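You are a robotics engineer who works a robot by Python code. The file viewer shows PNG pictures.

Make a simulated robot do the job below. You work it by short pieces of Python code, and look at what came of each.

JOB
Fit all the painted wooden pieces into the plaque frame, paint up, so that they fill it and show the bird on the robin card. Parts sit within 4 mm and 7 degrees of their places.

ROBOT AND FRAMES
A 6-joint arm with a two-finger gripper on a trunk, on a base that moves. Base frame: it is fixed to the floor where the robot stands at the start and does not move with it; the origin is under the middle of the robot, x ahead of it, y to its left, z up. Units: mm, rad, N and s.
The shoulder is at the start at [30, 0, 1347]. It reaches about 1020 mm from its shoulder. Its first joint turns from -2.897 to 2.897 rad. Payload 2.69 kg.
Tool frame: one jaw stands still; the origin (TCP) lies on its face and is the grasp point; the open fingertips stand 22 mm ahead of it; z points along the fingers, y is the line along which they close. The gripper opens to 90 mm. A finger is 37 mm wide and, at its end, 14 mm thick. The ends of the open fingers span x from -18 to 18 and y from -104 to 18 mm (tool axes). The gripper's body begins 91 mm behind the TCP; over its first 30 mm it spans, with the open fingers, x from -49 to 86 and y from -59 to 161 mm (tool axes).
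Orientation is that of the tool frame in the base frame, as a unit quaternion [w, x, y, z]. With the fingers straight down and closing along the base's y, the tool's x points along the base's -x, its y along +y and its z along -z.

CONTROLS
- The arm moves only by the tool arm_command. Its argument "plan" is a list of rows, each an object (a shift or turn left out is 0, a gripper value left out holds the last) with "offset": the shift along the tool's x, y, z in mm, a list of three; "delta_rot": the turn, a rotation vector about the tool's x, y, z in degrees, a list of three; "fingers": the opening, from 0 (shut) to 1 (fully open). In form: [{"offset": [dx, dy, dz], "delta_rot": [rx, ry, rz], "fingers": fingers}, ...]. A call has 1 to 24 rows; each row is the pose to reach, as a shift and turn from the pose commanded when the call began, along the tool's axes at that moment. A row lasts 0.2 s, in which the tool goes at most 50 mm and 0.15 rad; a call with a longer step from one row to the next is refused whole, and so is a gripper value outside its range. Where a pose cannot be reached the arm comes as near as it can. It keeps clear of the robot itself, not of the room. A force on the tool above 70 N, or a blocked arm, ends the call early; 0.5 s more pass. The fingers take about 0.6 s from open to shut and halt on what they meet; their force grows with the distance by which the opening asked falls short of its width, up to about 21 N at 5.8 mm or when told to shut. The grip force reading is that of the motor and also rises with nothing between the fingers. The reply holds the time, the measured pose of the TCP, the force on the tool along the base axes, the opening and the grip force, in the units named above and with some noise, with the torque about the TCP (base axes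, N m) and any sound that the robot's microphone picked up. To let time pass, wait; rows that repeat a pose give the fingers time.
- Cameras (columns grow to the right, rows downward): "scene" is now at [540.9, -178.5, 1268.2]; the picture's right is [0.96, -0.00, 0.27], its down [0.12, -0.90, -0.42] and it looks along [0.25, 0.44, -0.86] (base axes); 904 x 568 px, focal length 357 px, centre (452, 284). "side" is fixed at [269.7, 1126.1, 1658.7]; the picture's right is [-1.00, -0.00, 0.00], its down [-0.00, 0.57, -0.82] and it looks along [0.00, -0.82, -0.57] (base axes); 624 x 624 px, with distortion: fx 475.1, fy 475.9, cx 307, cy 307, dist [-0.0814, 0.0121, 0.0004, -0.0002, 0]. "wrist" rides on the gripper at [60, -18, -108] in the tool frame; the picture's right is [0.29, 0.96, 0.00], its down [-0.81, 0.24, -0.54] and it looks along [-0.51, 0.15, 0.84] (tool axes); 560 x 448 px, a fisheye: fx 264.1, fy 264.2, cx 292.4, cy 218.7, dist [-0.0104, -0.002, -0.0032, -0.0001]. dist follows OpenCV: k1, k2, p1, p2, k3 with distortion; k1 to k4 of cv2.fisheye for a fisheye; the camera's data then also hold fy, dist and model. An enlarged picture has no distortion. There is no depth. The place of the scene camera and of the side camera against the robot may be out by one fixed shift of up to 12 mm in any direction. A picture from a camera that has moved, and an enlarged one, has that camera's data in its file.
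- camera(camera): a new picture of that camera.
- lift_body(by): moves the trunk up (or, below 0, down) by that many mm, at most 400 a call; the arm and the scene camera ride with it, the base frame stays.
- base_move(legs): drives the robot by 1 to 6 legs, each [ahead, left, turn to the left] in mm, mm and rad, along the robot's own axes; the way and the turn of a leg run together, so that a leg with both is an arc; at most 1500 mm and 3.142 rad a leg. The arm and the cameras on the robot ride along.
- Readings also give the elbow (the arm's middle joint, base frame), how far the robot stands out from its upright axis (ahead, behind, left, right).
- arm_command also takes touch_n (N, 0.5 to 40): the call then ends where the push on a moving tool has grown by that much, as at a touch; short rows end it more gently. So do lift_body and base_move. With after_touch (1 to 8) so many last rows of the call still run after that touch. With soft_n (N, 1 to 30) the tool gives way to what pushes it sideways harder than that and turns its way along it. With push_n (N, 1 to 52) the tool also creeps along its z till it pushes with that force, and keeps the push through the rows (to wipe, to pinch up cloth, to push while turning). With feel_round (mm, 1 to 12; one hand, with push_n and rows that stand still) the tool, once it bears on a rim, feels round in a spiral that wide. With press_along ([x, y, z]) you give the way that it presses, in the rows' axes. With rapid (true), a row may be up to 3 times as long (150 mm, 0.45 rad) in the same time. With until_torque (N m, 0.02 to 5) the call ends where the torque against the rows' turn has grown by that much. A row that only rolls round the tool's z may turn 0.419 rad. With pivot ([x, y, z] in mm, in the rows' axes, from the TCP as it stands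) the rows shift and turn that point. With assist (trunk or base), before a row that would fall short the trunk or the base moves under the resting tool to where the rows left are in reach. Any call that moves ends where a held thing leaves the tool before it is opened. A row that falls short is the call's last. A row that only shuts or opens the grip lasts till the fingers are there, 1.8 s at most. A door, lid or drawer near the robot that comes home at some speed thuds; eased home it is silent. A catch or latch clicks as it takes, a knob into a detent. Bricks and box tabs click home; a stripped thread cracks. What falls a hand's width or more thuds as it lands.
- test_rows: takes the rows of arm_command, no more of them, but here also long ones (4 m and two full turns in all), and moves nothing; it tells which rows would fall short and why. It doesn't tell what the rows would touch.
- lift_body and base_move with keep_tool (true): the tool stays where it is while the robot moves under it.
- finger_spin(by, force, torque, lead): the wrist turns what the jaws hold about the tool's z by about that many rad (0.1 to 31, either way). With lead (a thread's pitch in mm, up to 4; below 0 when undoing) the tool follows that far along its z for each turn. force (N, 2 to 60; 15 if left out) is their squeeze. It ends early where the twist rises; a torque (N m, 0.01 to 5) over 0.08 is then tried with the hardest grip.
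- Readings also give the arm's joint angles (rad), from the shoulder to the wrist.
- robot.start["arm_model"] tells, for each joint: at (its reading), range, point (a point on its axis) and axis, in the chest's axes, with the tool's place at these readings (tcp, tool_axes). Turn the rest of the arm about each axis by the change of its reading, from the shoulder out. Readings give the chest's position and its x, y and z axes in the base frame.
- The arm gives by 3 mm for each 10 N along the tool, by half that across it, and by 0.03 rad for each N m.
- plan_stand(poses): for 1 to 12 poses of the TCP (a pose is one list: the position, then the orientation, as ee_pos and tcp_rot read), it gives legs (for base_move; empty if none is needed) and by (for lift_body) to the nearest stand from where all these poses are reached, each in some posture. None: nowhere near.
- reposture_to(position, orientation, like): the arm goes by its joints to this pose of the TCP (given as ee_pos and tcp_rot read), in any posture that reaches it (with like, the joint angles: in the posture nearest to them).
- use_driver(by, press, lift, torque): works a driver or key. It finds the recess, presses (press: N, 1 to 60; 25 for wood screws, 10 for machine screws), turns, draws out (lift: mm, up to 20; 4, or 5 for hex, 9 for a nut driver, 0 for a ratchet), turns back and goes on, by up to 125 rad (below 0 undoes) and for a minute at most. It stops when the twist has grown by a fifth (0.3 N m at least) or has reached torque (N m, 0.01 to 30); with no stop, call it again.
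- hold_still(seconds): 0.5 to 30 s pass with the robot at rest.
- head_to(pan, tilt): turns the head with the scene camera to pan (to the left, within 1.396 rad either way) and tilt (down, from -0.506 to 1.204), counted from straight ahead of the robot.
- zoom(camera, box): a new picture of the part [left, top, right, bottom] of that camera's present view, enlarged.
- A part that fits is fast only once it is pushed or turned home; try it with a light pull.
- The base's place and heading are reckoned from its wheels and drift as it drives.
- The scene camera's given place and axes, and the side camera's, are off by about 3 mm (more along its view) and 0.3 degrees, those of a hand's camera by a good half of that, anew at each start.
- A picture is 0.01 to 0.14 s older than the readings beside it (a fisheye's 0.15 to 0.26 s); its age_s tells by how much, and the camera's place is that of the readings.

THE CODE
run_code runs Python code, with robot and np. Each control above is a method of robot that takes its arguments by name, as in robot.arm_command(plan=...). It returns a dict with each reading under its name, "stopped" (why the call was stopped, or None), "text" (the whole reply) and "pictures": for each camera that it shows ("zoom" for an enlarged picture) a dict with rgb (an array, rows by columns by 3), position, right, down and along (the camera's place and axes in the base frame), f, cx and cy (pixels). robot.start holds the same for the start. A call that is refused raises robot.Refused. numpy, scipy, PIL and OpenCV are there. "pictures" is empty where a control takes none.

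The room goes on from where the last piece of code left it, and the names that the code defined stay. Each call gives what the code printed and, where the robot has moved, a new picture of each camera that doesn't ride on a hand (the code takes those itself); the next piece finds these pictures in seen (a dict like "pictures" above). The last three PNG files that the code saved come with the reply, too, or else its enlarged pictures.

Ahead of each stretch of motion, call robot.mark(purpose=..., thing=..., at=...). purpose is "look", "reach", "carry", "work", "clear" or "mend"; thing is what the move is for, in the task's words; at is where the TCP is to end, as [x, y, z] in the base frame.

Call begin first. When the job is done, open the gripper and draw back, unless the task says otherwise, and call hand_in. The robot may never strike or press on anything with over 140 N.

Request:
begin()

```text
The code runs in /workdir/runs/start0.
t: 0.0
ee_pos: [517.3, -335.3, 1182.6]
tcp_rot: [-0.001, 0.0, 1.0, 0.001]
contact_force: [-1.2, 0.4, -0.3]
ft_torque: [0.0, -0.01, 0.01]
width: 89.9
finger_force: 0.0
joint angles: [0.602, 0.665, 0.0, 1.63, 0.0, 0.845, -0.602]
elbow: [262.1, -160.9, 1643.5]
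trunk travel left (down, up): [-416.0, 124.0]
robot x, y, heading: [0.0, -0.9, 0.002]
stands out: [582.0, 270.0, 270.0, 443.0]
chest position: [3.3, -1.3, 1345.9]
chest axes: [[1.0, 0.0, -0.003], [0.0, 1.0, 0.0018], [0.003, -0.0018, 1.0]]
head pan, tilt: [-0.278, -0.454]
at 0 s; pictures: scene, side
```

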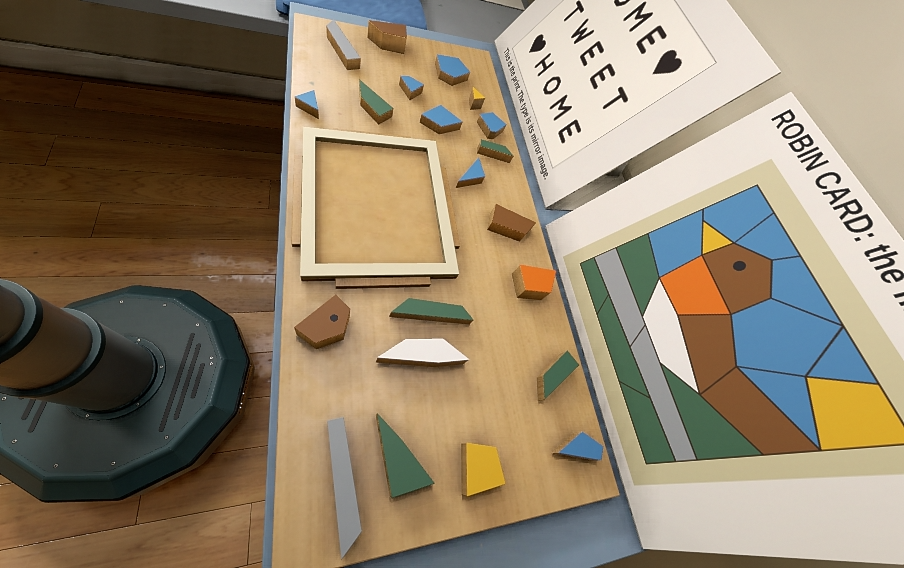

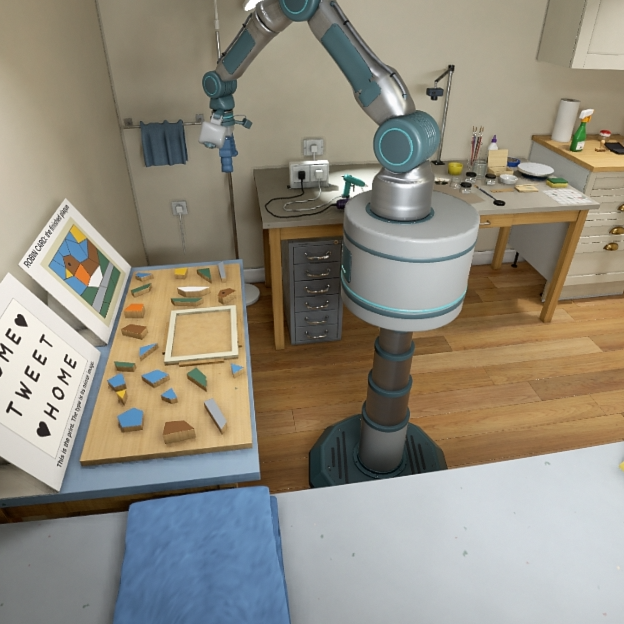

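```python
import numpy as np, cv2
from PIL import Image
print(robot.start.keys())
for k,v in robot.start.items():
    if k not in('pictures','text'): print(k,v)
for k,p in robot.start['pictures'].items():
    print(k,{a:b for a,b in p.items() if a!='rgb'})
r=robot.camera(camera='wrist')
print({a:b for a,b in r['pictures']['wrist'].items() if a!='rgb'})
Image.fromarray(r['pictures']['wrist']['rgb']).save('w0.png')
z=robot.zoom(camera='scene',box=[540,140,904,500])
print({a:b for a,b in z['pictures']['zoom'].items() if a!='rgb'}, z['pictures']['zoom']['rgb'].shape)
Image.fromarray(z['pictures']['zoom']['rgb']).save('card.png')
zc=z['pictures']['zoom']
```

```text
dict_keys(['stopped', 'text', 't', 'ee_pos', 'tcp_rot', 'contact_force', 'ft_torque', 'width', 'finger_force', 'joint angles', 'elbow', 'trunk travel left (down, up)', 'robot x, y, heading', 'stands out', 'chest position', 'chest axes', 'head pan, tilt', 'pictures', 'arm_model'])
stopped None
t 0.0
ee_pos [517.3, -335.3, 1182.6]
tcp_rot [-0.001, 0.0, 1.0, 0.001]
contact_force [-1.2, 0.4, -0.3]
ft_torque [0.0, -0.01, 0.01]
width 89.9
finger_force 0.0
joint angles [0.602, 0.665, 0.0, 1.63, 0.0, 0.845, -0.602]
elbow [262.1, -160.9, 1643.5]
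trunk travel left (down, up) [-416.0, 124.0]
robot x, y, heading [0.0, -0.9, 0.002]
stands out [582.0, 270.0, 270.0, 443.0]
chest position [3.3, -1.3, 1345.9]
chest axes [[1.0, 0.0, -0.003], [0.0, 1.0, 0.0018], [0.003, -0.0018, 1.0]]
head pan, tilt [-0.278, -0.454]
arm_model {'at': [0.60231, 0.66567, 0.0, 1.62944, 0.00052, 0.84439, -0.60266], 'range': [[-2.86234, 2.86234], [-1.46608, 2.05949], [0.0, 0.0], [0.03491, 2.56563], [-2.86234, 2.86234], [-2.00713, 2.00713], [-3.00197, 3.00197]], 'point': [[26.5, 2.1, -172.4], [26.0, 2.4, 0.8], [87.7, -40.0, 96.7], [257.2, -156.6, 296.3], [352.9, -222.4, 246.9], [510.5, -330.7, 78.9], [510.8, -330.9, 8.9]], 'axis': [[0.003, -0.0018, -1.0], [0.5666, 0.824, 0.0002], [0.0, 0.0, 0.0], [0.5666, 0.824, 0.0002], [0.6191, -0.4255, -0.66], [0.5669, 0.8238, 0.0006], [0.0049, -0.0027, -1.0]], 'slides': [False, False, False, False, False, False, False], 'tcp': [511.6, -331.4, -159.1], 'tool_axes': [[-1.0, 0.0, -0.0049], [0.0, 1.0, -0.0027], [0.0049, -0.0027, -1.0]]}
scene {'position': array([ 540.9, -178.5, 1268.2]), 'right': array([ 9.620e-01, -2.000e-04,  2.729e-01]), 'down': array([ 0.1197, -0.8984, -0.4226]), 'along': array([ 0.2453,  0.4393, -0.8642]), 'f': 357.2, 'cx': 452.0, 'cy': 284.0, 'age_s': 0.101}
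wrist {'position': array([ 458. , -354.6, 1292.1]), 'right': array([-2.873e-01,  9.578e-01,  5.000e-04]), 'down': array([0.809 , 0.2424, 0.5355]), 'along': array([ 0.5128,  0.1542, -0.8445]), 'f': 264.1, 'cx': 292.4, 'cy': 218.7, 'fy': 264.2, 'dist': array([-0.0104, -0.002 , -0.0032, -0.0001]), 'model': 'fisheye', 'age_s': 0.236}
side {'position': array([ 269.7, 1126.1, 1658.7]), 'right': array([-1.    , -0.0025,  0.    ]), 'down': array([-0.0014,  0.568 , -0.823 ]), 'along': array([ 0.0021, -0.823 , -0.568 ]), 'f': 475.1, 'cx': 307.0, 'cy': 307.0, 'fy': 475.9, 'dist': array([-0.0814,  0.0121,  0.0004, -0.0002,  0.    ]), 'model': 'radial', 'age_s': 0.105}
{'position': array([ 458. , -354.6, 1292.1]), 'right': array([-2.873e-01,  9.578e-01,  5.000e-04]), 'down': array([0.809 , 0.2424, 0.5355]), 'along': array([ 0.5128,  0.1542, -0.8445]), 'f': 264.1, 'cx': 292.4, 'cy': 218.7, 'fy': 264.2, 'dist': array([-0.0104, -0.002 , -0.0032, -0.0001]), 'model': 'fisheye', 'age_s': 0.236}
{'position': array([ 540.9, -178.5, 1268.2]), 'right': array([ 9.620e-01, -2.000e-04,  2.729e-01]), 'down': array([ 0.1197, -0.8984, -0.4226]), 'along': array([ 0.2453,  0.4393, -0.8642]), 'f': 563.6, 'cx': 190.8, 'cy': 227.2, 'age_s': 0.101} (568, 904, 3)
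at 0 s; pictures: w0.png, card.png
```

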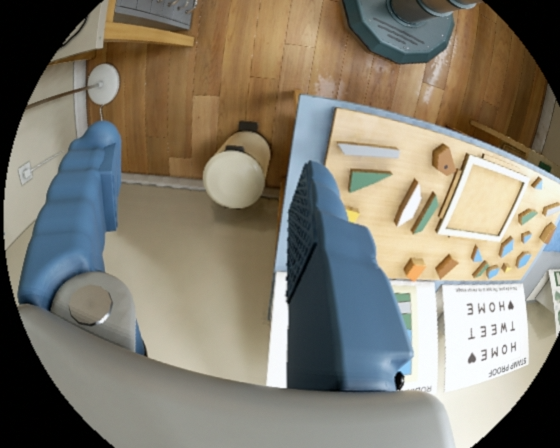

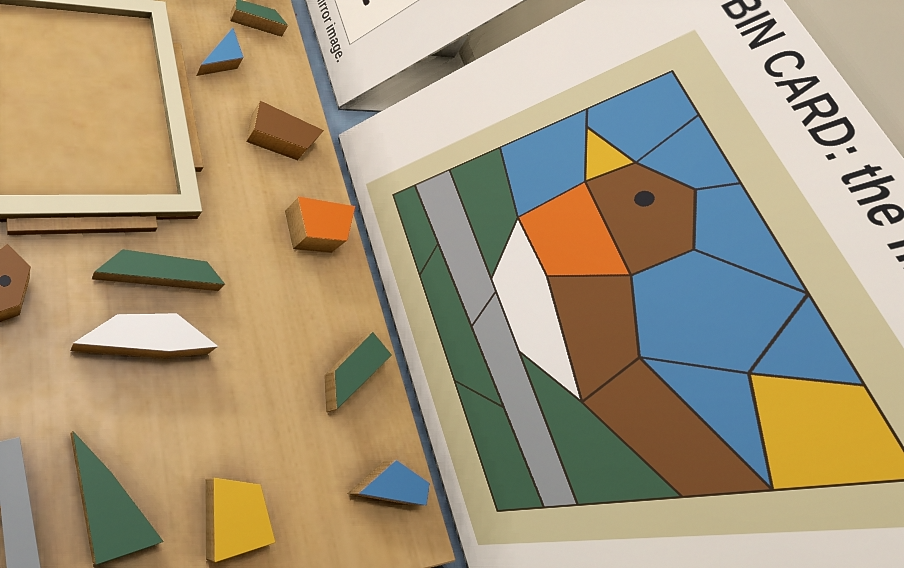

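```python
def mosaic(cam, x0,y0,x1,y1, S=6):
    base=robot.camera(camera=cam)['pictures'][cam]
    H,W=base['rgb'].shape[:2]
    tw,th=W/S,H/S
    out=np.zeros((int((y1-y0)*S),int((x1-x0)*S),3),np.uint8)
    tiles=[]
    xs=np.arange(x0,x1,tw*0.94); ys=np.arange(y0,y1,th*0.94)
    for y in ys:
        for x in xs:
            xx=min(x,W-tw); yy=min(y,H-th)
            z=robot.zoom(camera=cam,box=[float(xx),float(yy),float(xx+tw),float(yy+th)])['pictures']['zoom']
            tiles.append(z)
    return base,tiles
base,tiles=mosaic('scene',270,0,904,568)
print(len(tiles)); 
for t in tiles[:3]: print(t['f'],t['cx'],t['cy'],t['rgb'].shape,t['position'],t['along'])
```

```text
35
2142.4 1091.7 1703.4 (568, 904, 3) [ 540.9 -178.5 1268.2] [ 0.2453  0.4393 -0.8642]
2142.4 242.4 1703.4 (568, 904, 3) [ 540.9 -178.5 1268.2] [ 0.2453  0.4393 -0.8642]
2142.4 -607.2 1703.4 (568, 904, 3) [ 540.9 -178.5 1268.2] [ 0.2453  0.4393 -0.8642]
at 0 s; pictures: 037_zoom.png, 038_zoom.png, 039_zoom.png
```

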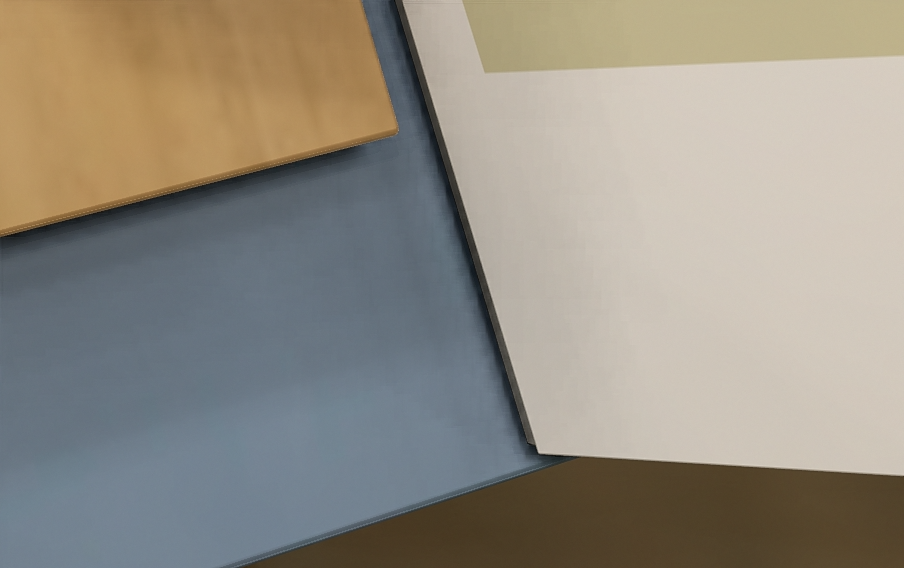

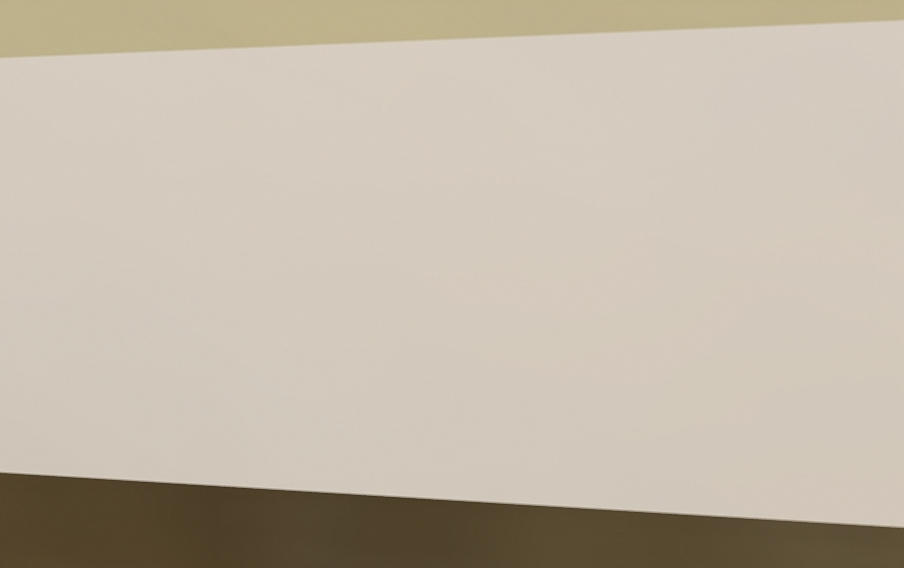

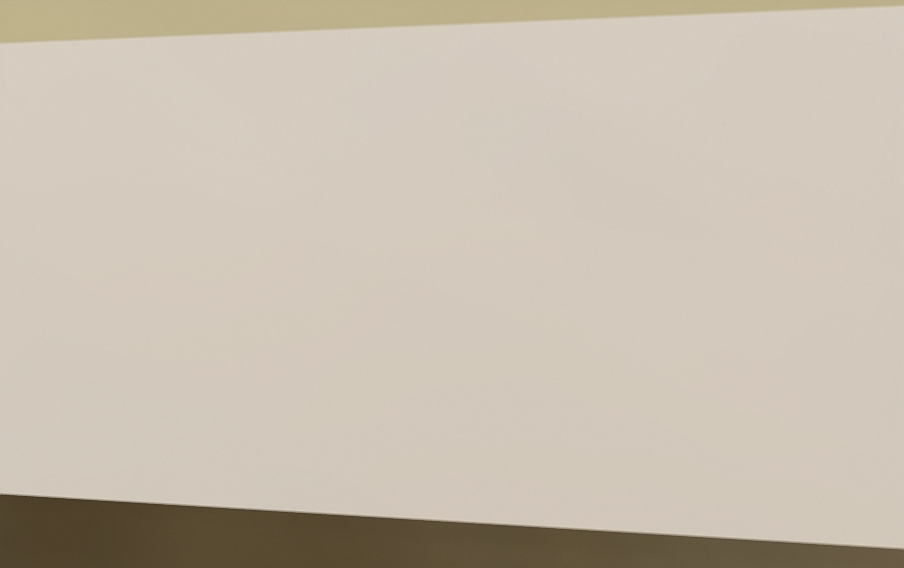

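```python
lib = r'''
import numpy as np, cv2
from PIL import Image, ImageDraw
def camR(c):
    R=np.array([c['right'],c['down'],c['along']],float)
    u,s,vt=np.linalg.svd(R); return u@vt
def proj(c,P):
    P=np.asarray(P,float); sh=P.shape[:-1]
    Q=(P.reshape(-1,3)-np.asarray(c['position']))@camR(c).T
    m=c.get('model',None); fx=c['f']; fy=c.get('fy',fx)
    if m=='fisheye':
        r=np.hypot(Q[:,0],Q[:,1]); th=np.arctan2(r,Q[:,2]); k=c['dist']
        td=th*(1+k[0]*th**2+k[1]*th**4+k[2]*th**6+k[3]*th**8)
        s=td/np.maximum(r,1e-9); x=Q[:,0]*s; y=Q[:,1]*s
    else:
        z=np.where(Q[:,2]>1e-3,Q[:,2],np.nan)
        x=Q[:,0]/z; y=Q[:,1]/z
        if m=='radial':
            k1,k2,p1,p2,k3=c['dist']; r2=x*x+y*y; g=1+k1*r2+k2*r2*r2+k3*r2**3
            x,y=x*g+2*p1*x*y+p2*(r2+2*x*x), y*g+p1*(r2+2*y*y)+2*p2*x*y
    return np.stack([fx*x+c['cx'],fy*y+c['cy']],-1).reshape(sh+(2,))
def ray(c,uv):
    uv=np.asarray(uv,float); sh=uv.shape[:-1]; uv=uv.reshape(-1,2)
    m=c.get('model',None); fx=c['f']; fy=c.get('fy',fx)
    x=(uv[:,0]-c['cx'])/fx; y=(uv[:,1]-c['cy'])/fy
    if m=='fisheye':
        td=np.hypot(x,y); th=td.copy(); k=c['dist']
        for _ in range(15): th=td/(1+k[0]*th**2+k[1]*th**4+k[2]*th**6+k[3]*th**8)
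        s=np.sin(th)/np.maximum(td,1e-9); d=np.stack([x*s,y*s,np.cos(th)],-1)
    else:
        if m=='radial':
            p=cv2.undistortPoints(np.stack([x,y],-1).reshape(-1,1,2),np.eye(3),np.array(c['dist'])).reshape(-1,2); x,y=p[:,0],p[:,1]
        d=np.stack([x,y,np.ones_like(x)],-1); d/=np.linalg.norm(d,axis=1,keepdims=True)
    return (d@camR(c)).reshape(sh+(3,))
def onz(c,uv,z):
    d=ray(c,uv); p=np.asarray(c['position']); t=(z-p[2])/d[...,2]; return p+d*t[...,None]
def tri(obs):
    A=np.zeros((3,3)); b=np.zeros(3)
    for c,uv in obs:
        d=ray(c,uv); M=np.eye(3)-np.outer(d,d); A+=M; b+=M@np.asarray(c['position'])
    P=np.linalg.solve(A,b)
    return P,[np.linalg.norm(np.cross(P-c['position'],ray(c,uv))) for c,uv in obs]
def render(tiles,P):
    out=np.zeros(P.shape[:2]+(3,),np.uint8); best=np.full(P.shape[:2],-1.0)
    for t in tiles:
        H,W=t['rgb'].shape[:2]
        uv=np.nan_to_num(proj(t,P),nan=-1e4)-0.5
        m=np.minimum(np.minimum(uv[...,0],W-1-uv[...,0]),np.minimum(uv[...,1],H-1-uv[...,1]))
        sel=(m>best)&(m>=0)
        if not sel.any(): continue
        im=cv2.remap(t['rgb'],uv[...,0].astype(np.float32),uv[...,1].astype(np.float32),cv2.INTER_LINEAR)
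        out[sel]=im[sel]; best[sel]=m[sel]
    return out
# ortho view: image up = +x, image left = +y
def grid(x0,x1,y0,y1,z,s):
    xs=x1-(np.arange(int(round((x1-x0)*s)))+0.5)/s; ys=y1-(np.arange(int(round((y1-y0)*s)))+0.5)/s
    X,Y=np.meshgrid(xs,ys,indexing='ij'); return np.stack([X,Y,np.full_like(X,z)],-1)
def ortho(tiles,x0,x1,y0,y1,z,s): return render(tiles,grid(x0,x1,y0,y1,z,s))
def save(im,name): Image.fromarray(im).save(name)
'''
open('lib.py','w').write(lib); exec(lib)
S0=tiles; S0base=base
zs=robot.zoom(camera='side',box=[70,250,270,480])['pictures']['zoom']
save(zs['rgb'],'side_z.png')
zs2=robot.zoom(camera='side',box=[150,280,254,384])['pictures']['zoom']
save(zs2['rgb'],'side_z2.png')
zf=robot.zoom(camera='scene',box=[250,115,530,291])['pictures']['zoom']
save(zf['rgb'],'frame_z.png')
print(zs2['rgb'].shape)
```

```text
(624, 624, 3)
at 0 s; pictures: side_z.png, side_z2.png, frame_z.png
```

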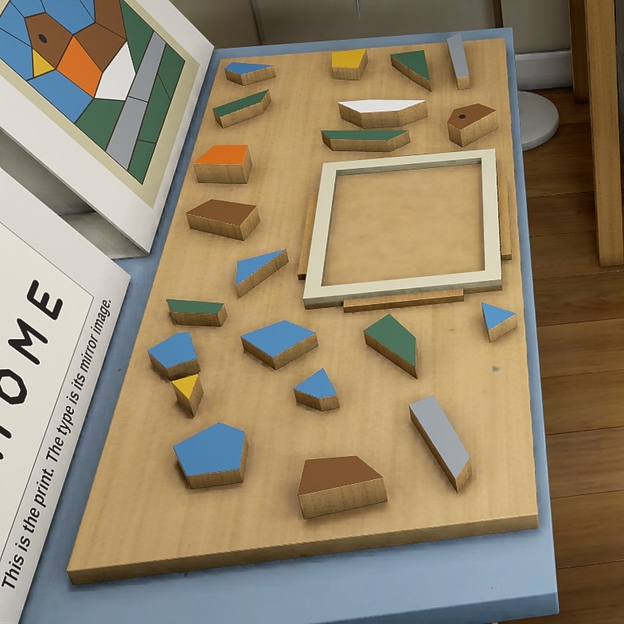

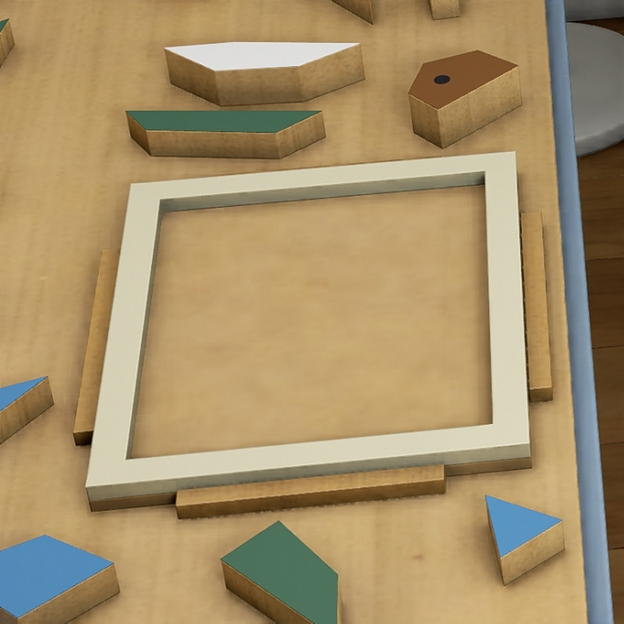

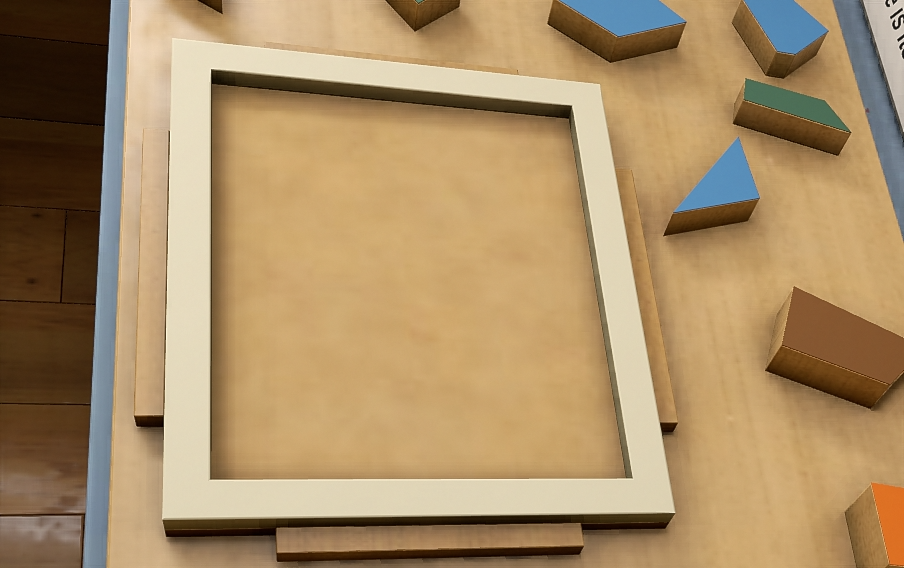

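```python
prs=[((173,39),(529,444)),((599,85),(86,486)),((674,513),(131,184)),((163,519),(515,152)),
((211,70),(492,424)),((571,106),(126,460)),((632,478),(160,199)),((210,479),(485,171))]
for a,b in prs:
    P,e=tri([(zf,a),(zs2,b)]); print(P.round(1),np.round(e,1))
W0=r['pictures']['wrist']
zw=robot.zoom(camera='wrist',box=[420,130,560,260])['pictures']['zoom']
save(zw['rgb'],'wz.png'); print({a:b for a,b in zw.items() if a!='rgb'})
sb,SD0=mosaic('side',70,250,270,480)
print(len(SD0))
```

```text
[443.  220.4 889.6] [1.1 1.1]
[623.2 248.2 889.9] [0.5 0.5]
[657.5  29.5 888.9] [0.1 0.1]
[476.9   1.5 888.7] [0.8 0.8]
[460.1 207.6 889.8] [1.3 1.3]
[610.6 231.5 889.6] [0.6 0.6]
[640.5  42.3 889.2] [0.2 0.2]
[489.2  18.6 889.3] [0.7 0.7]
{'position': array([ 458. , -354.6, 1292.1]), 'right': array([-2.873e-01,  9.578e-01,  5.000e-04]), 'down': array([0.809 , 0.2424, 0.5355]), 'along': array([ 0.5128,  0.1542, -0.8445]), 'f': 433.3, 'cx': -229.0, 'cy': 353.8, 'age_s': 0.236}
9
at 0 s; pictures: wz.png
```

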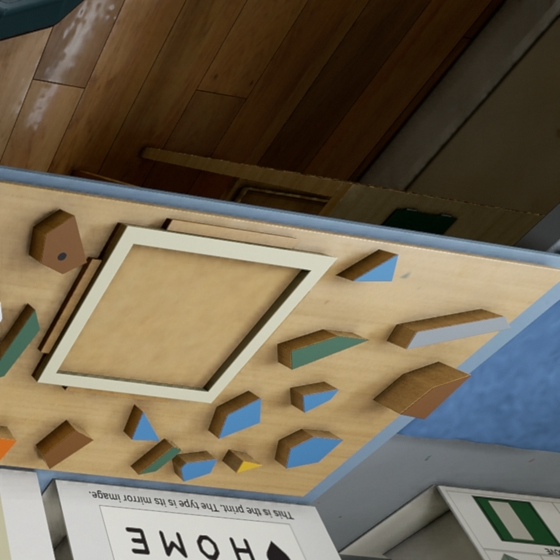

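```python
o=ortho(S0,400,820,-260,520,892,2)
save(o,'ortho.png')
o2=ortho(SD0,400,820,-260,520,892,2)
save(o2,'ortho_side.png')
# card corners in zc
cc=np.array([[393,194],[673,71],[912,481],[497,510]],float)
d=ray(zc,cc); print(d)
```

```text
[[ 0.54826262  0.46248504 -0.69678956]
 [ 0.76970516  0.51159651 -0.38186776]
 [ 0.90798859  0.02043603 -0.41849623]
 [ 0.66573277 -0.00935061 -0.74613166]]
at 0 s; pictures: ortho.png, ortho_side.png
```

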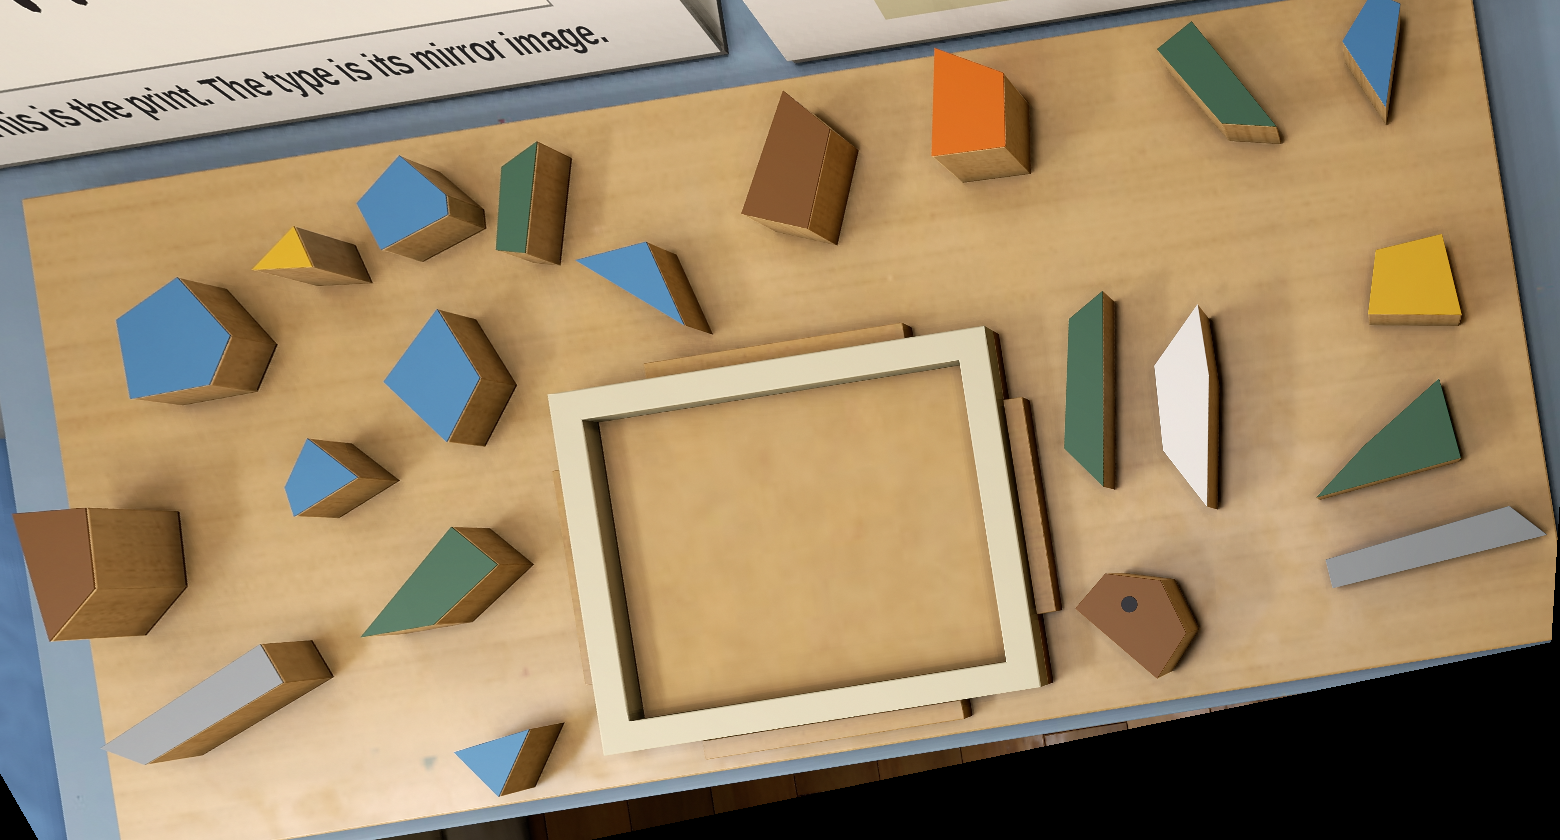

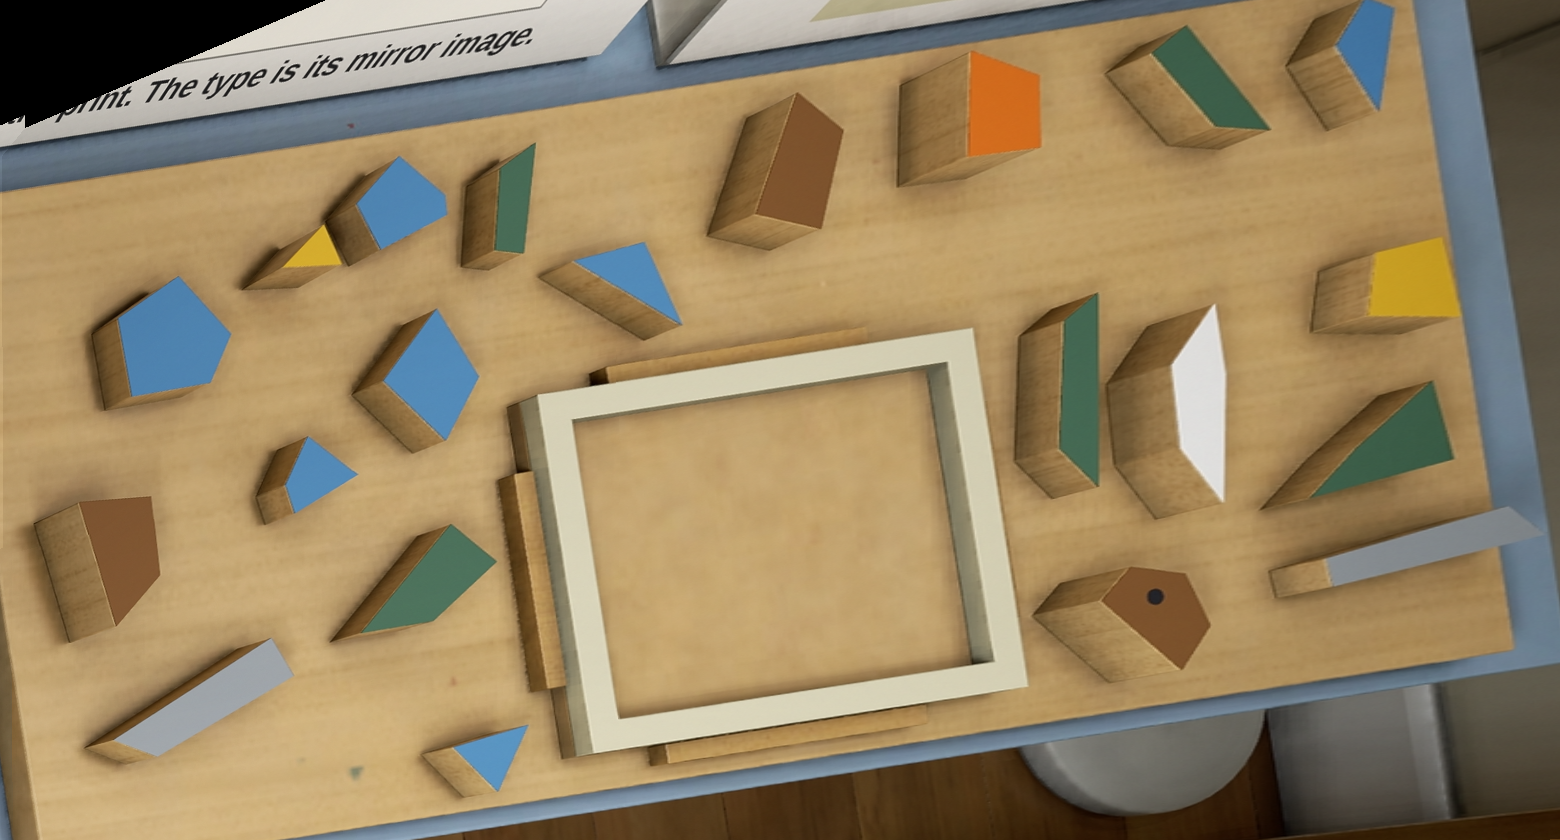

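```python
def card_view(cc, Wmm=191,Hmm=152,s=6,m=12):
    # cc: in zc px: bottom-left, top-left, top-right, bottom-right
    src=np.array([[0,0],[0,Hmm],[Wmm,Hmm],[Wmm,0]],np.float32)
    Hh=cv2.getPerspectiveTransform(src,cc.astype(np.float32))
    u=(np.arange(int((Wmm+2*m)*s))+0.5)/s-m; v=Hmm+m-(np.arange(int((Hmm+2*m)*s))+0.5)/s
    U,V=np.meshgrid(u,v)
    q=np.stack([U,V,np.ones_like(U)],-1)@Hh.T; q=q[...,:2]/q[...,2:]
    P=zc['position']+ray(zc,q)*500
    return render(S0,P),Hh
im,Hh=card_view(cc)
save(im,'cardflat.png')
# aspect from geometry
d=ray(zc,cc)
A=np.stack([d[1],-d[2],d[3]],1); t=np.linalg.solve(A,d[0]); Pq=np.array([d[0],d[1]*t[0],d[2]*t[1],d[3]*t[2]])
print(np.linalg.norm(Pq[3]-Pq[0])/np.linalg.norm(Pq[1]-Pq[0]), np.dot(Pq[3]-Pq[0],Pq[1]-Pq[0])/np.linalg.norm(Pq[3]-Pq[0])/np.linalg.norm(Pq[1]-Pq[0]))
```

```text
1.254099601165569 -0.006750759853433862
at 0 s; pictures: cardflat.png
```

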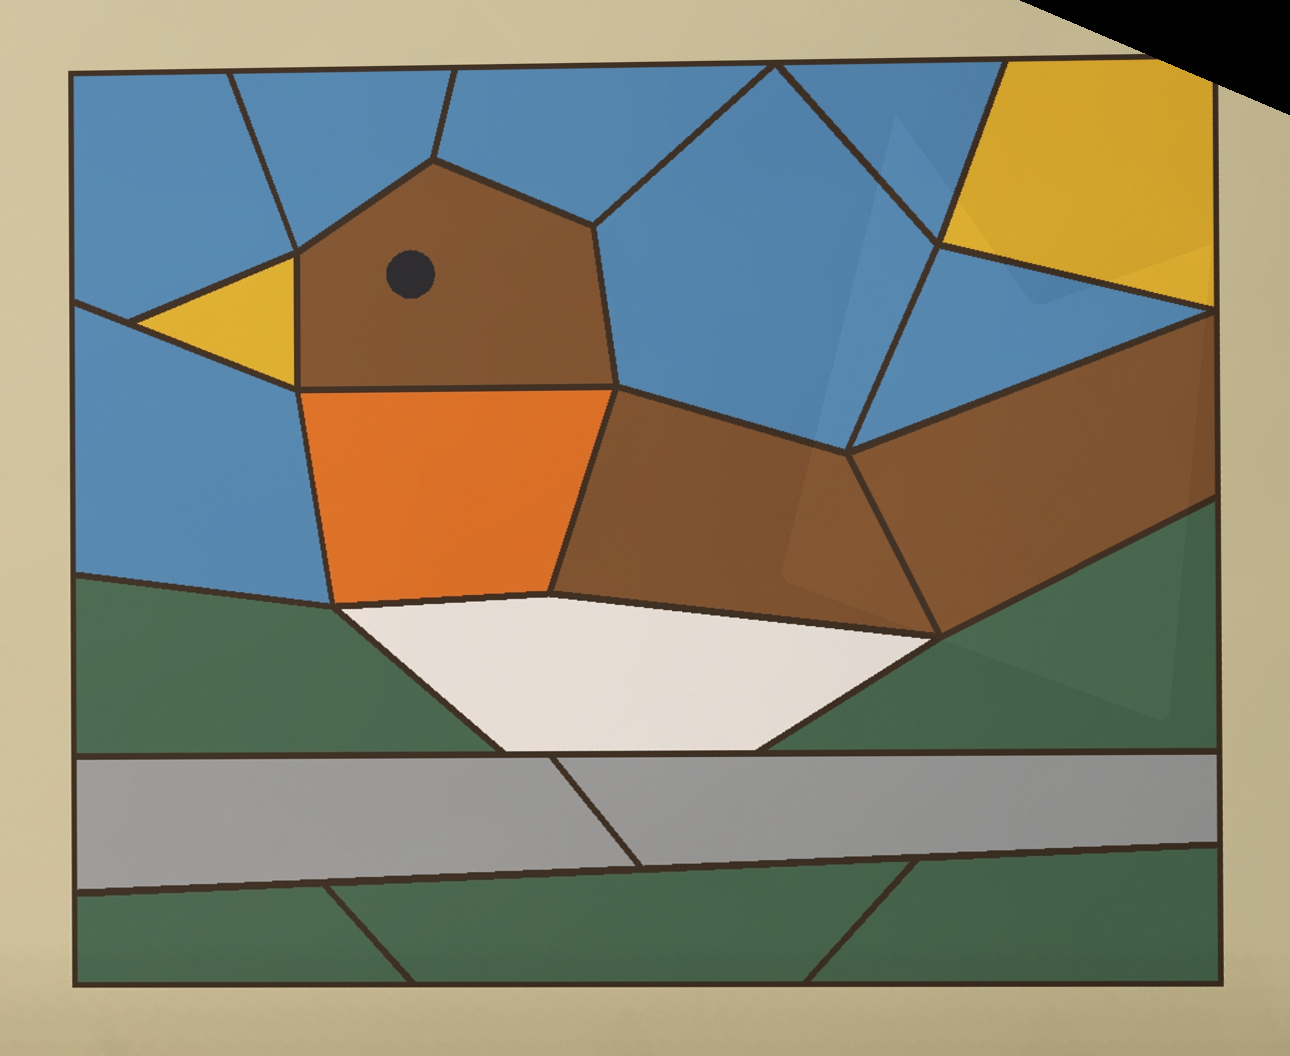

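```python
V=dict(BL=(74.5,985),TL=(70.5,73),TR=(1215.5,55.5),BR=(1221,984),
t1=(229,71),t2=(456,67.5),t3=(777,62.5),t4=(1006,59),
l1=(71.5,301),l2=(72.5,575),l3=(73.5,757),l4=(74,893),
r1=(1217,311),r2=(1218,496),r3=(1219.5,750.5),r4=(1220,844),
b1=(415,984.7),b2=(804,984.4),
bk=(129,323),h1=(297,252),h2=(433,159),h3=(594,226),h4=(616,386),h5=(298,390),
s1=(939,244),w1=(848,454),w2=(940,636),o1=(333,606),o2=(550,593),
c1=(507,754.5),c2=(754,753),g1=(550,754.3),g2=(643,869),g3=(323,883),g4=(919,857))
CW,CH=190.0,152.0
H2=cv2.getPerspectiveTransform(np.float32([V['BL'],V['TL'],V['TR'],V['BR']]),np.float32([[0,0],[0,CH],[CW,CH],[CW,0]]))
VM={k:cv2.perspectiveTransform(np.float32([[v]]),H2)[0,0].astype(float) for k,v in V.items()}
print({k:v.round(1).tolist() for k,v in VM.items()})
F=dict(
skyTL='TL l1 bk h1 t1', sky2='t1 h1 h2 t2', sky3='t2 h2 h3 t3', skyBig='t3 h3 h4 w1 s1', skyTri='t3 s1 t4',
sun='t4 s1 r1 TR', skyTail='s1 w1 r1', skyL='l1 l2 o1 h5', beak='bk h5 h1', head='h1 h5 h4 h3 h2',
breast='h5 o1 o2 h4', wing='h4 o2 w2 w1', tail='w1 w2 r2 r1', belly='o1 c1 c2 w2 o2',
grL='l2 l3 c1 o1', grR='c2 r3 r2', brL='l3 l4 g2 g1', brR='g1 g2 r4 r3', gb1='l4 BL b1 g3', gb2='g3 b1 b2 g4', gb3='g4 b2 BR r4')
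CP={k:np.array([VM[n] for n in v.split()]) for k,v in F.items()}
def area(p): return 0.5*np.sum(p[:,0]*np.roll(p[:,1],-1)-np.roll(p[:,0],-1)*p[:,1])
for k,p in CP.items(): print(k,round(area(p)),np.linalg.norm(np.roll(p,-1,0)-p,axis=1).round(1))
print(sum(area(p) for p in CP.values()),CW*CH)
o=ortho(S0,400,860,-280,540,892,3); save(o,'ortho3.png')
hsv=cv2.cvtColor(o,cv2.COLOR_RGB2HSV)
for n,(u,v) in dict(blue=(170,345),yel=(1415,285),green=(1085,390),grey=(1430,545),grey2=(200,705),white=(1185,400),brown=(790,170),brown2=(55,560),head=(1150,630),orange=(965,110),wood=(800,550),wood2=(300,780),side=(140,570),side2=(835,190)).items():
    x=820-v/2; y=520-u/2
    print(n,o[int((860-x)*3),int((540-y)*3)],hsv[int((860-x)*3),int((540-y)*3)])
```

```text
{'BL': [-0.0, 0.0], 'TL': [-0.0, 152.0], 'TR': [190.0, 152.0], 'BR': [190.0, 0.0], 't1': [26.7, 151.9], 't2': [64.7, 151.9], 't3': [118.0, 152.0], 't4': [155.7, 152.0], 'l1': [-0.0, 114.0], 'l2': [-0.0, 68.3], 'l3': [-0.0, 38.0], 'l4': [-0.0, 15.3], 'r1': [190.0, 110.1], 'r2': [190.0, 79.8], 'r3': [190.0, 38.2], 'r4': [190.0, 22.9], 'b1': [57.1, 0.0], 'b2': [121.7, -0.0], 'bk': [9.7, 110.2], 'h1': [38.0, 121.7], 'h2': [60.8, 136.8], 'h3': [87.6, 125.4], 'h4': [91.1, 98.9], 'h5': [38.0, 98.7], 's1': [144.6, 121.7], 'w1': [129.4, 87.3], 'w2': [144.4, 57.2], 'o1': [43.7, 62.8], 'o2': [80.0, 64.7], 'c1': [72.7, 38.1], 'c2': [113.6, 38.1], 'g1': [79.8, 38.1], 'g2': [95.2, 19.1], 'g3': [41.8, 16.9], 'g4': [140.7, 20.9]}
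skyTL 1235 [38.  10.4 30.5 32.3 26.7]
sky2 718 [32.3 27.4 15.6 38. ]
sky3 933 [15.6 29.1 40.4 53.3]
skyBig 2309 [40.4 26.7 40.  37.6 40.3]
skyTri 571 [40.3 32.3 37.7]
sun 1469 [32.3 46.9 41.9 34.3]
skyTail 869 [37.6 64.8 46.9]
skyL 1640 [45.7 44.1 36.4 41. ]
beak 325 [30.6 22.9 30.5]
head 1605 [22.9 53.1 26.7 29.1 27.4]
breast 1560 [36.4 36.3 35.9 53.1]
wing 1630 [35.9 64.9 33.6 40. ]
tail 1772 [33.6 50.9 30.3 64.8]
belly 1753 [38.1 41.  36.2 64.9 36.3]
grL 1565 [30.3 72.7 38.1 44.1]
grR 1590 [76.3 41.7 87. ]
brL 1837 [22.6 95.3 24.4 79.8]
brR 1773 [ 24.4  94.9  15.3 110.2]
gb1 803 [15.3 57.1 22.8 41.9]
gb2 1540 [22.8 64.5 28.3 99. ]
gb3 1278 [28.3 68.3 22.9 49.3]
28775.851700080668 28880.0
blue [ 84 134 175] [103 133 175]
yel [209 163  42] [ 22 204 209]
green [ 80 111  90] [ 70  71 111]
grey [142 144 143] [ 75   4 144]
grey2 [175 176 176] [ 90   1 176]
white [235 229 221] [ 17  15 235]
brown [133  87  49] [ 14 161 133]
brown2 [137  94  58] [ 14 147 137]
head [137  95  64] [ 13 136 137]
orange [220 111  34] [ 12 216 220]
wood [209 172 115] [ 18 115 209]
wood2 [233 208 175] [ 17  63 233]
side [131  92  47] [ 16 164 131]
side2 [106  65  19] [ 16 209 106]
at 0 s; pictures: none, as the robot has not moved
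```

```python
z=robot.zoom(camera='side',box=[170,80,274,184])['pictures']['zoom']; save(z['rgb'],'g1.png'); zg=z
z=robot.zoom(camera='wrist',box=[230,130,430,330])['pictures']['zoom']; save(z['rgb'],'g2.png'); zg2=z
z=robot.zoom(camera='wrist',box=[20,110,220,340])['pictures']['zoom']; save(z['rgb'],'g3.png'); zg3=z
T=np.array(robot.start['ee_pos'])
print(proj(zg,[T,T+[0,0,-22],T+[18,0,-22],T+[-18,0,-22],T+[0,-90,-22]]))
print(proj(zg2,[T,T+[0,0,-22],T+[18,0,-22],T+[-18,0,-22],T+[18,0,0],T+[-18,0,0]]))
```

```text
[[359.18046445 521.61831592]
 [362.96178263 561.51145141]
 [330.0732267  561.48441201]
 [395.85199469 561.53849217]
 [384.5208715  508.99504282]]
[[172.67994675 214.30664056]
 [171.73686777 166.88191261]
 [150.22051919 231.09208143]
 [196.19095233  93.90480449]
 [148.13996076 284.10738975]
 [201.10425345 133.4574541 ]]
at 0 s; pictures: g1.png, g2.png, g3.png
```

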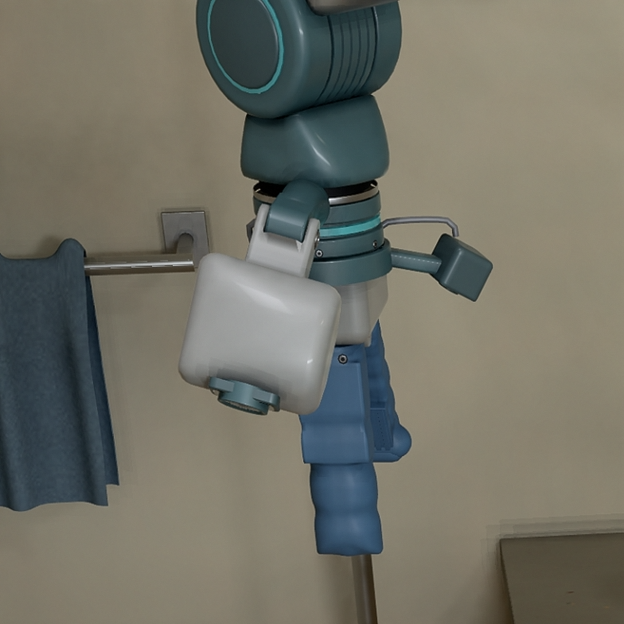

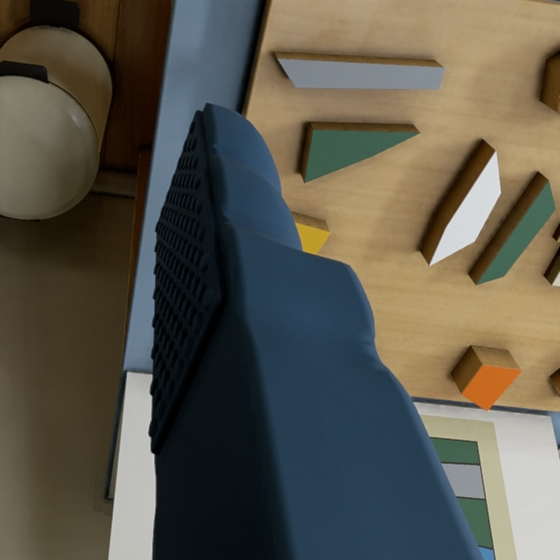

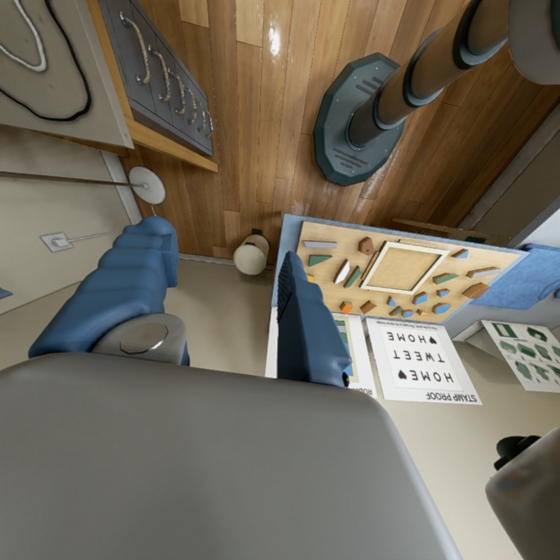

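```python
sc=dict(skyBig=[(178,277),(117,320),(130,398),(211,386),(231,335)],beak=[(295,227),(252,270),(313,266)],
skyTL=[(400,155),(357,203),(382,250),(447,215),(446,195)],gb1=[(537,142),(500,177),(496,250),(526,252)],
skyTail=[(576,260),(646,242),(684,325)],skyL=[(438,309),(384,381),(447,441),(480,378)],sky2=[(308,439),(285,487),(294,516),(359,477)],
wing=[(14,514),(87,508),(95,588),(50,640)],grL=[(451,528),(361,637),(437,624),(496,565)],brL=[(261,645),(104,747),(145,764),(283,683)],
skyTri=[(455,752),(528,729),(499,796)],tail=[(783,92),(742,213),(808,228),(830,129)],breast=[(934,49),(932,156),(1005,147),(1004,73)],
gb3=[(1192,21),(1157,48),(1223,124),(1277,127)],sky3=[(1368,-5),(1343,43),(1386,107),(1400,3)],sun=[(1376,250),(1369,313),(1461,315),(1442,234)],
gb2=[(1102,291),(1069,319),(1064,447),(1103,486)],belly=[(1198,305),(1154,367),(1163,449),(1207,506),(1209,376)],
head=[(1105,574),(1076,608),(1157,677),(1186,631),(1163,580)],grR=[(1438,380),(1317,497),(1460,458)],brR=[(1326,561),(1335,587),(1545,535),(1510,506)])
sd=dict(skyBig=[(179,276),(119,319),(132,396),(211,383),(231,334)],beak=[(325,224),(284,267),(342,264)],
skyTL=[(400,156),(357,205),(381,250),(447,215),(445,195)],gb1=[(535,143),(499,178),(495,251),(524,253)],
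skyTail=[(574,261),(644,243),(682,324)],skyL=[(436,309),(383,380),(445,440),(479,376)],sky2=[(309,436),(286,485),(294,513),(358,474)],
wing=[(80,502),(151,497),(159,574),(116,625)],grL=[(451,524),(362,633),(435,621),(496,561)],brL=[(272,639),(118,739),(158,756),(294,676)],
skyTri=[(454,747),(527,725),(498,791)],tail=[(797,93),(757,213),(822,228),(843,130)],breast=[(972,51),(969,156),(1041,148),(1040,75)],
gb3=[(1186,26),(1152,53),(1217,126),(1270,129)],sky3=[(1362,0),(1337,47),(1379,111),(1394,8)],sun=[(1375,253),(1369,314),(1459,316),(1442,237)],
gb2=[(1098,293),(1065,321),(1060,447),(1098,486)],belly=[(1215,304),(1172,365),(1180,446),(1224,502),(1226,375)],
head=[(1129,567),(1102,601),(1182,670),(1210,624),(1187,574)],grR=[(1432,381),(1311,497),(1454,459)],brR=[(1327,559),(1335,586),(1543,535),(1508,506)])
lib2=r'''
from scipy import ndimage as ndi
def area(p): return 0.5*np.sum(p[:,0]*np.roll(p[:,1],-1)-np.roll(p[:,0],-1)*p[:,1])
def sample(tiles,P):
    return render(tiles,P).astype(float)
def edgefit(tiles,a,b,z,w=2.0,margin=0.15,first=True):
    # CCW polygon edge a->b; returns points on the paint's boundary
    L=np.linalg.norm(b-a); t=(b-a)/L; n=np.array([t[1],-t[0]])
    ss=np.linspace(max(margin*L,1.5),L-max(margin*L,1.5),max(6,int(L/1.0))); ds=np.arange(-w-0.6,w+0.61,0.05)
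    P=a+ss[:,None,None]*t+ds[None,:,None]*n; P=np.concatenate([P,np.full(P.shape[:2]+(1,),z)],-1)
    im=sample(tiles,P); im=ndi.gaussian_filter1d(im,1.0,axis=0)
    ref=np.median(im[:,:10].reshape(-1,3),0)
    d=np.linalg.norm(im-np.median(im[:,:10],1)[:,None],axis=2)
    pts=[]
    for i in range(len(ss)):
        if im[i,0].sum()==0 or im[i,-1].sum()==0: continue
        out=np.median(d[i,-12:]); 
        if out<12: continue
        j=np.argmax(d[i]>0.5*out)
        if j<1: continue
        f=(0.5*out-d[i,j-1])/(d[i,j]-d[i,j-1]); pts.append((ss[i],ds[j-1]+0.05*f))
    pts=np.array(pts)
    if len(pts)<4: return None
    keep=np.ones(len(pts),bool); k=np.array([0,np.median(pts[:,1])])
    for _ in range(4):
        res=pts[:,1]-np.polyval(k,pts[:,0]); keep=np.abs(res)<max(0.12,2.0*np.median(np.abs(res)))
        k=np.polyfit(pts[keep,0],pts[keep,1],1)
    return a+pts[keep,0:1]*t+pts[keep,1:2]*n, a+n*k[1], b+n*(k[0]*L+k[1]), np.std(res[keep])
def isect(a,b,c,d):
    s=np.linalg.solve(np.stack([b-a,c-d],1),c-a); return a+s[0]*(b-a)
def refine(tiles,p,z,ws=(2.0,1.2)):
    p=p.copy(); N=len(p)
    for w in ws:
        ls=[];sd_=[]
        for i in range(N):
            e=edgefit(tiles,p[i],p[(i+1)%N],z,w)
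            ls.append((p[i],p[(i+1)%N]) if e is None else (e[1],e[2])); sd_.append(np.nan if e is None else e[3])
        p=np.array([isect(*ls[i-1],*ls[i]) for i in range(N)])
    return p,np.array(sd_)
def rot2(a): return np.array([[np.cos(a),-np.sin(a)],[np.sin(a),np.cos(a)]])
def inset(p,d):
    N=len(p); ls=[]
    for i in range(N):
        a,b=p[i],p[(i+1)%N]; t=(b-a)/np.linalg.norm(b-a); n=np.array([t[1],-t[0]]); ls.append((a-n*d,b-n*d))
    return np.array([isect(*ls[i-1],*ls[i]) for i in range(N)])
def centroid(p):
    q=np.roll(p,-1,0); c=p[:,0]*q[:,1]-q[:,0]*p[:,1]; return ((p+q)*c[:,None]).sum(0)/(3*c.sum())
def rigid(A,B):
    a,b=A.mean(0),B.mean(0); M=(A-a).T@(B-b); th=np.arctan2(M[0,1]-M[1,0],M[0,0]+M[1,1]); t=b-rot2(th)@a
    return th,t,np.linalg.norm(A@rot2(th).T+t-B,axis=1)
'''
open('lib2.py','w').write(lib2); exec(lib2)
def px2w(l): l=np.array(l,float); return np.stack([820-l[:,1]/2,520-l[:,0]/2],1)
cS=S0[0]; cD=SD0[0]
def z3(p,z): return np.concatenate([p,np.full((len(p),1),z)],1)
PS={};PD={};P3={}
for k in sc:
    a=px2w(sc[k]); b=px2w(sd[k])
    if area(a)<0: a=a[::-1]; b=b[::-1]
    a,sa=refine(S0,a,892); b,sb_=refine(SD0,b,892)
    PS[k]=a;PD[k]=b
    Q=[tri([(cS,proj(cS,u)),(cD,proj(cD,v))]) for u,v in zip(z3(a,892),z3(b,892))]
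    P3[k]=np.array([q[0] for q in Q])
    print(k,P3[k][:,2].round(1),np.round([q[1][0] for q in Q],1),sa.round(2),sb_.round(2))
```

```text
skyBig [892.5 892.4 892.5 892.3 892.3] [0.1 0.6 0.5 0.4 0.3] [0.01 0.01 0.01 0.01 0.01] [0.07 0.02 0.01 0.01 0.02]
beak [898.2 898.1 898.1] [0.1 0.1 0.1] [0.   0.06 0.02] [0.02 0.03 0.01]
skyTL [892.  892.  892.1 891.9 891.9] [0.1 0.1 0.1 0.1 0.1] [0.01 0.01 0.01 0.01 0.01] [0.02 0.02 0.01 0.01 0.01]
gb1 [891.9 891.9 891.9 891.9] [0.1 0.3 0.  0.2] [0.02 0.02 0.03 0.01] [0.08 0.06 0.04 0.04]
skyTail [891.6 891.7 891.5] [0.1 0.  0.1] [0.01 0.03 0.01] [0.01 0.03 0.06]
skyL [892.  892.  892.  891.9] [0.2 0.2 0.4 0.2] [0.01 0.02 0.01 0.01] [0.02 0.05 0.02 0.01]
sky2 [892.2 892.3 892.4 892.2] [0.6 0.5 0.8 0.6] [0.01 0.02 0.02 0.  ] [0.02 0.03 0.02 0.01]
wing [904.7 904.8 904.8 904.8] [1.  0.9 0.7 0.9] [0.02 0.03 0.04 0.04] [0.02 0.02 0.02 0.09]
grL [892.2 892.6 892.1 892.1] [0.8 1.2 0.8 0.8] [0.01 0.04 0.01 0.01] [0.06 0.04 0.02 0.03]
brL [894.5 894.6 894.8 894.4] [1.1 1.4 1.4 1.1] [0.02 0.01 0.02 0.01] [0.01 0.03 0.02 0.03]
skyTri [892.1 892.2 892.1] [1.2 1.2 1.2] [0.   0.04 0.03] [0.01 0.02 0.01]
tail [895.3 895.3 895.5 895.5] [0.4 0.2 0.3 0.3] [0.02 0.02 0.02 0.09] [0.05 0.04 0.03 0.04]
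breast [901.1 901.  901.1 901.2] [0.6 0.5 0.5 0.5] [0.01 0.02 0.   0.03] [0.05 0.04 0.05 0.02]
gb3 [891.2 890.9 890.4 891. ] [0.8 0.9 0.6 0.7] [0.01 0.01 0.05 0.01] [0.02 0.04 0.05 0.04]
sky3 [890.7 890.7 890.5 890.8] [1.  1.  1.  0.9] [0.01 0.   0.04 0.01] [0.04 0.04 0.03 0.02]
sun [892.  892.3 892.4 892.4] [0.6 0.5 0.5 0.6] [0.   0.06 0.01 0.  ] [0.12 0.06 0.05 0.01]
gb2 [891.  890.7 890.7 890.9] [0.1 0.4 0.1 0.1] [0.01 0.01 0.01 0.01] [0.04 0.1  0.05 0.03]
belly [896.7 896.5 896.6 896.6 896.6] [0.1 0.3 0.3 0.  0.1] [0.01 0.02 0.01 0.01 0.01] [0.03 0.06 0.05 0.04 0.03]
head [898.9 898.7 898.8 899.  898.9] [0.6 0.6 0.5 0.5 0.5] [0.01 0.01 0.01 0.   0.03] [0.07 0.05 0.03 0.03 0.04]
grR [890.1 890.1 890.1] [0.2 0.  0. ] [0.02 0.02 0.  ] [0.04 0.02 0.03]
brR [892.  892.1 891.4 891.8] [0.4 0.4 0.1 0.1] [0.01 0.   0.   0.01] [0.04 0.03 0.04 0.05]
at 0 s; pictures: none, as the robot has not moved
```

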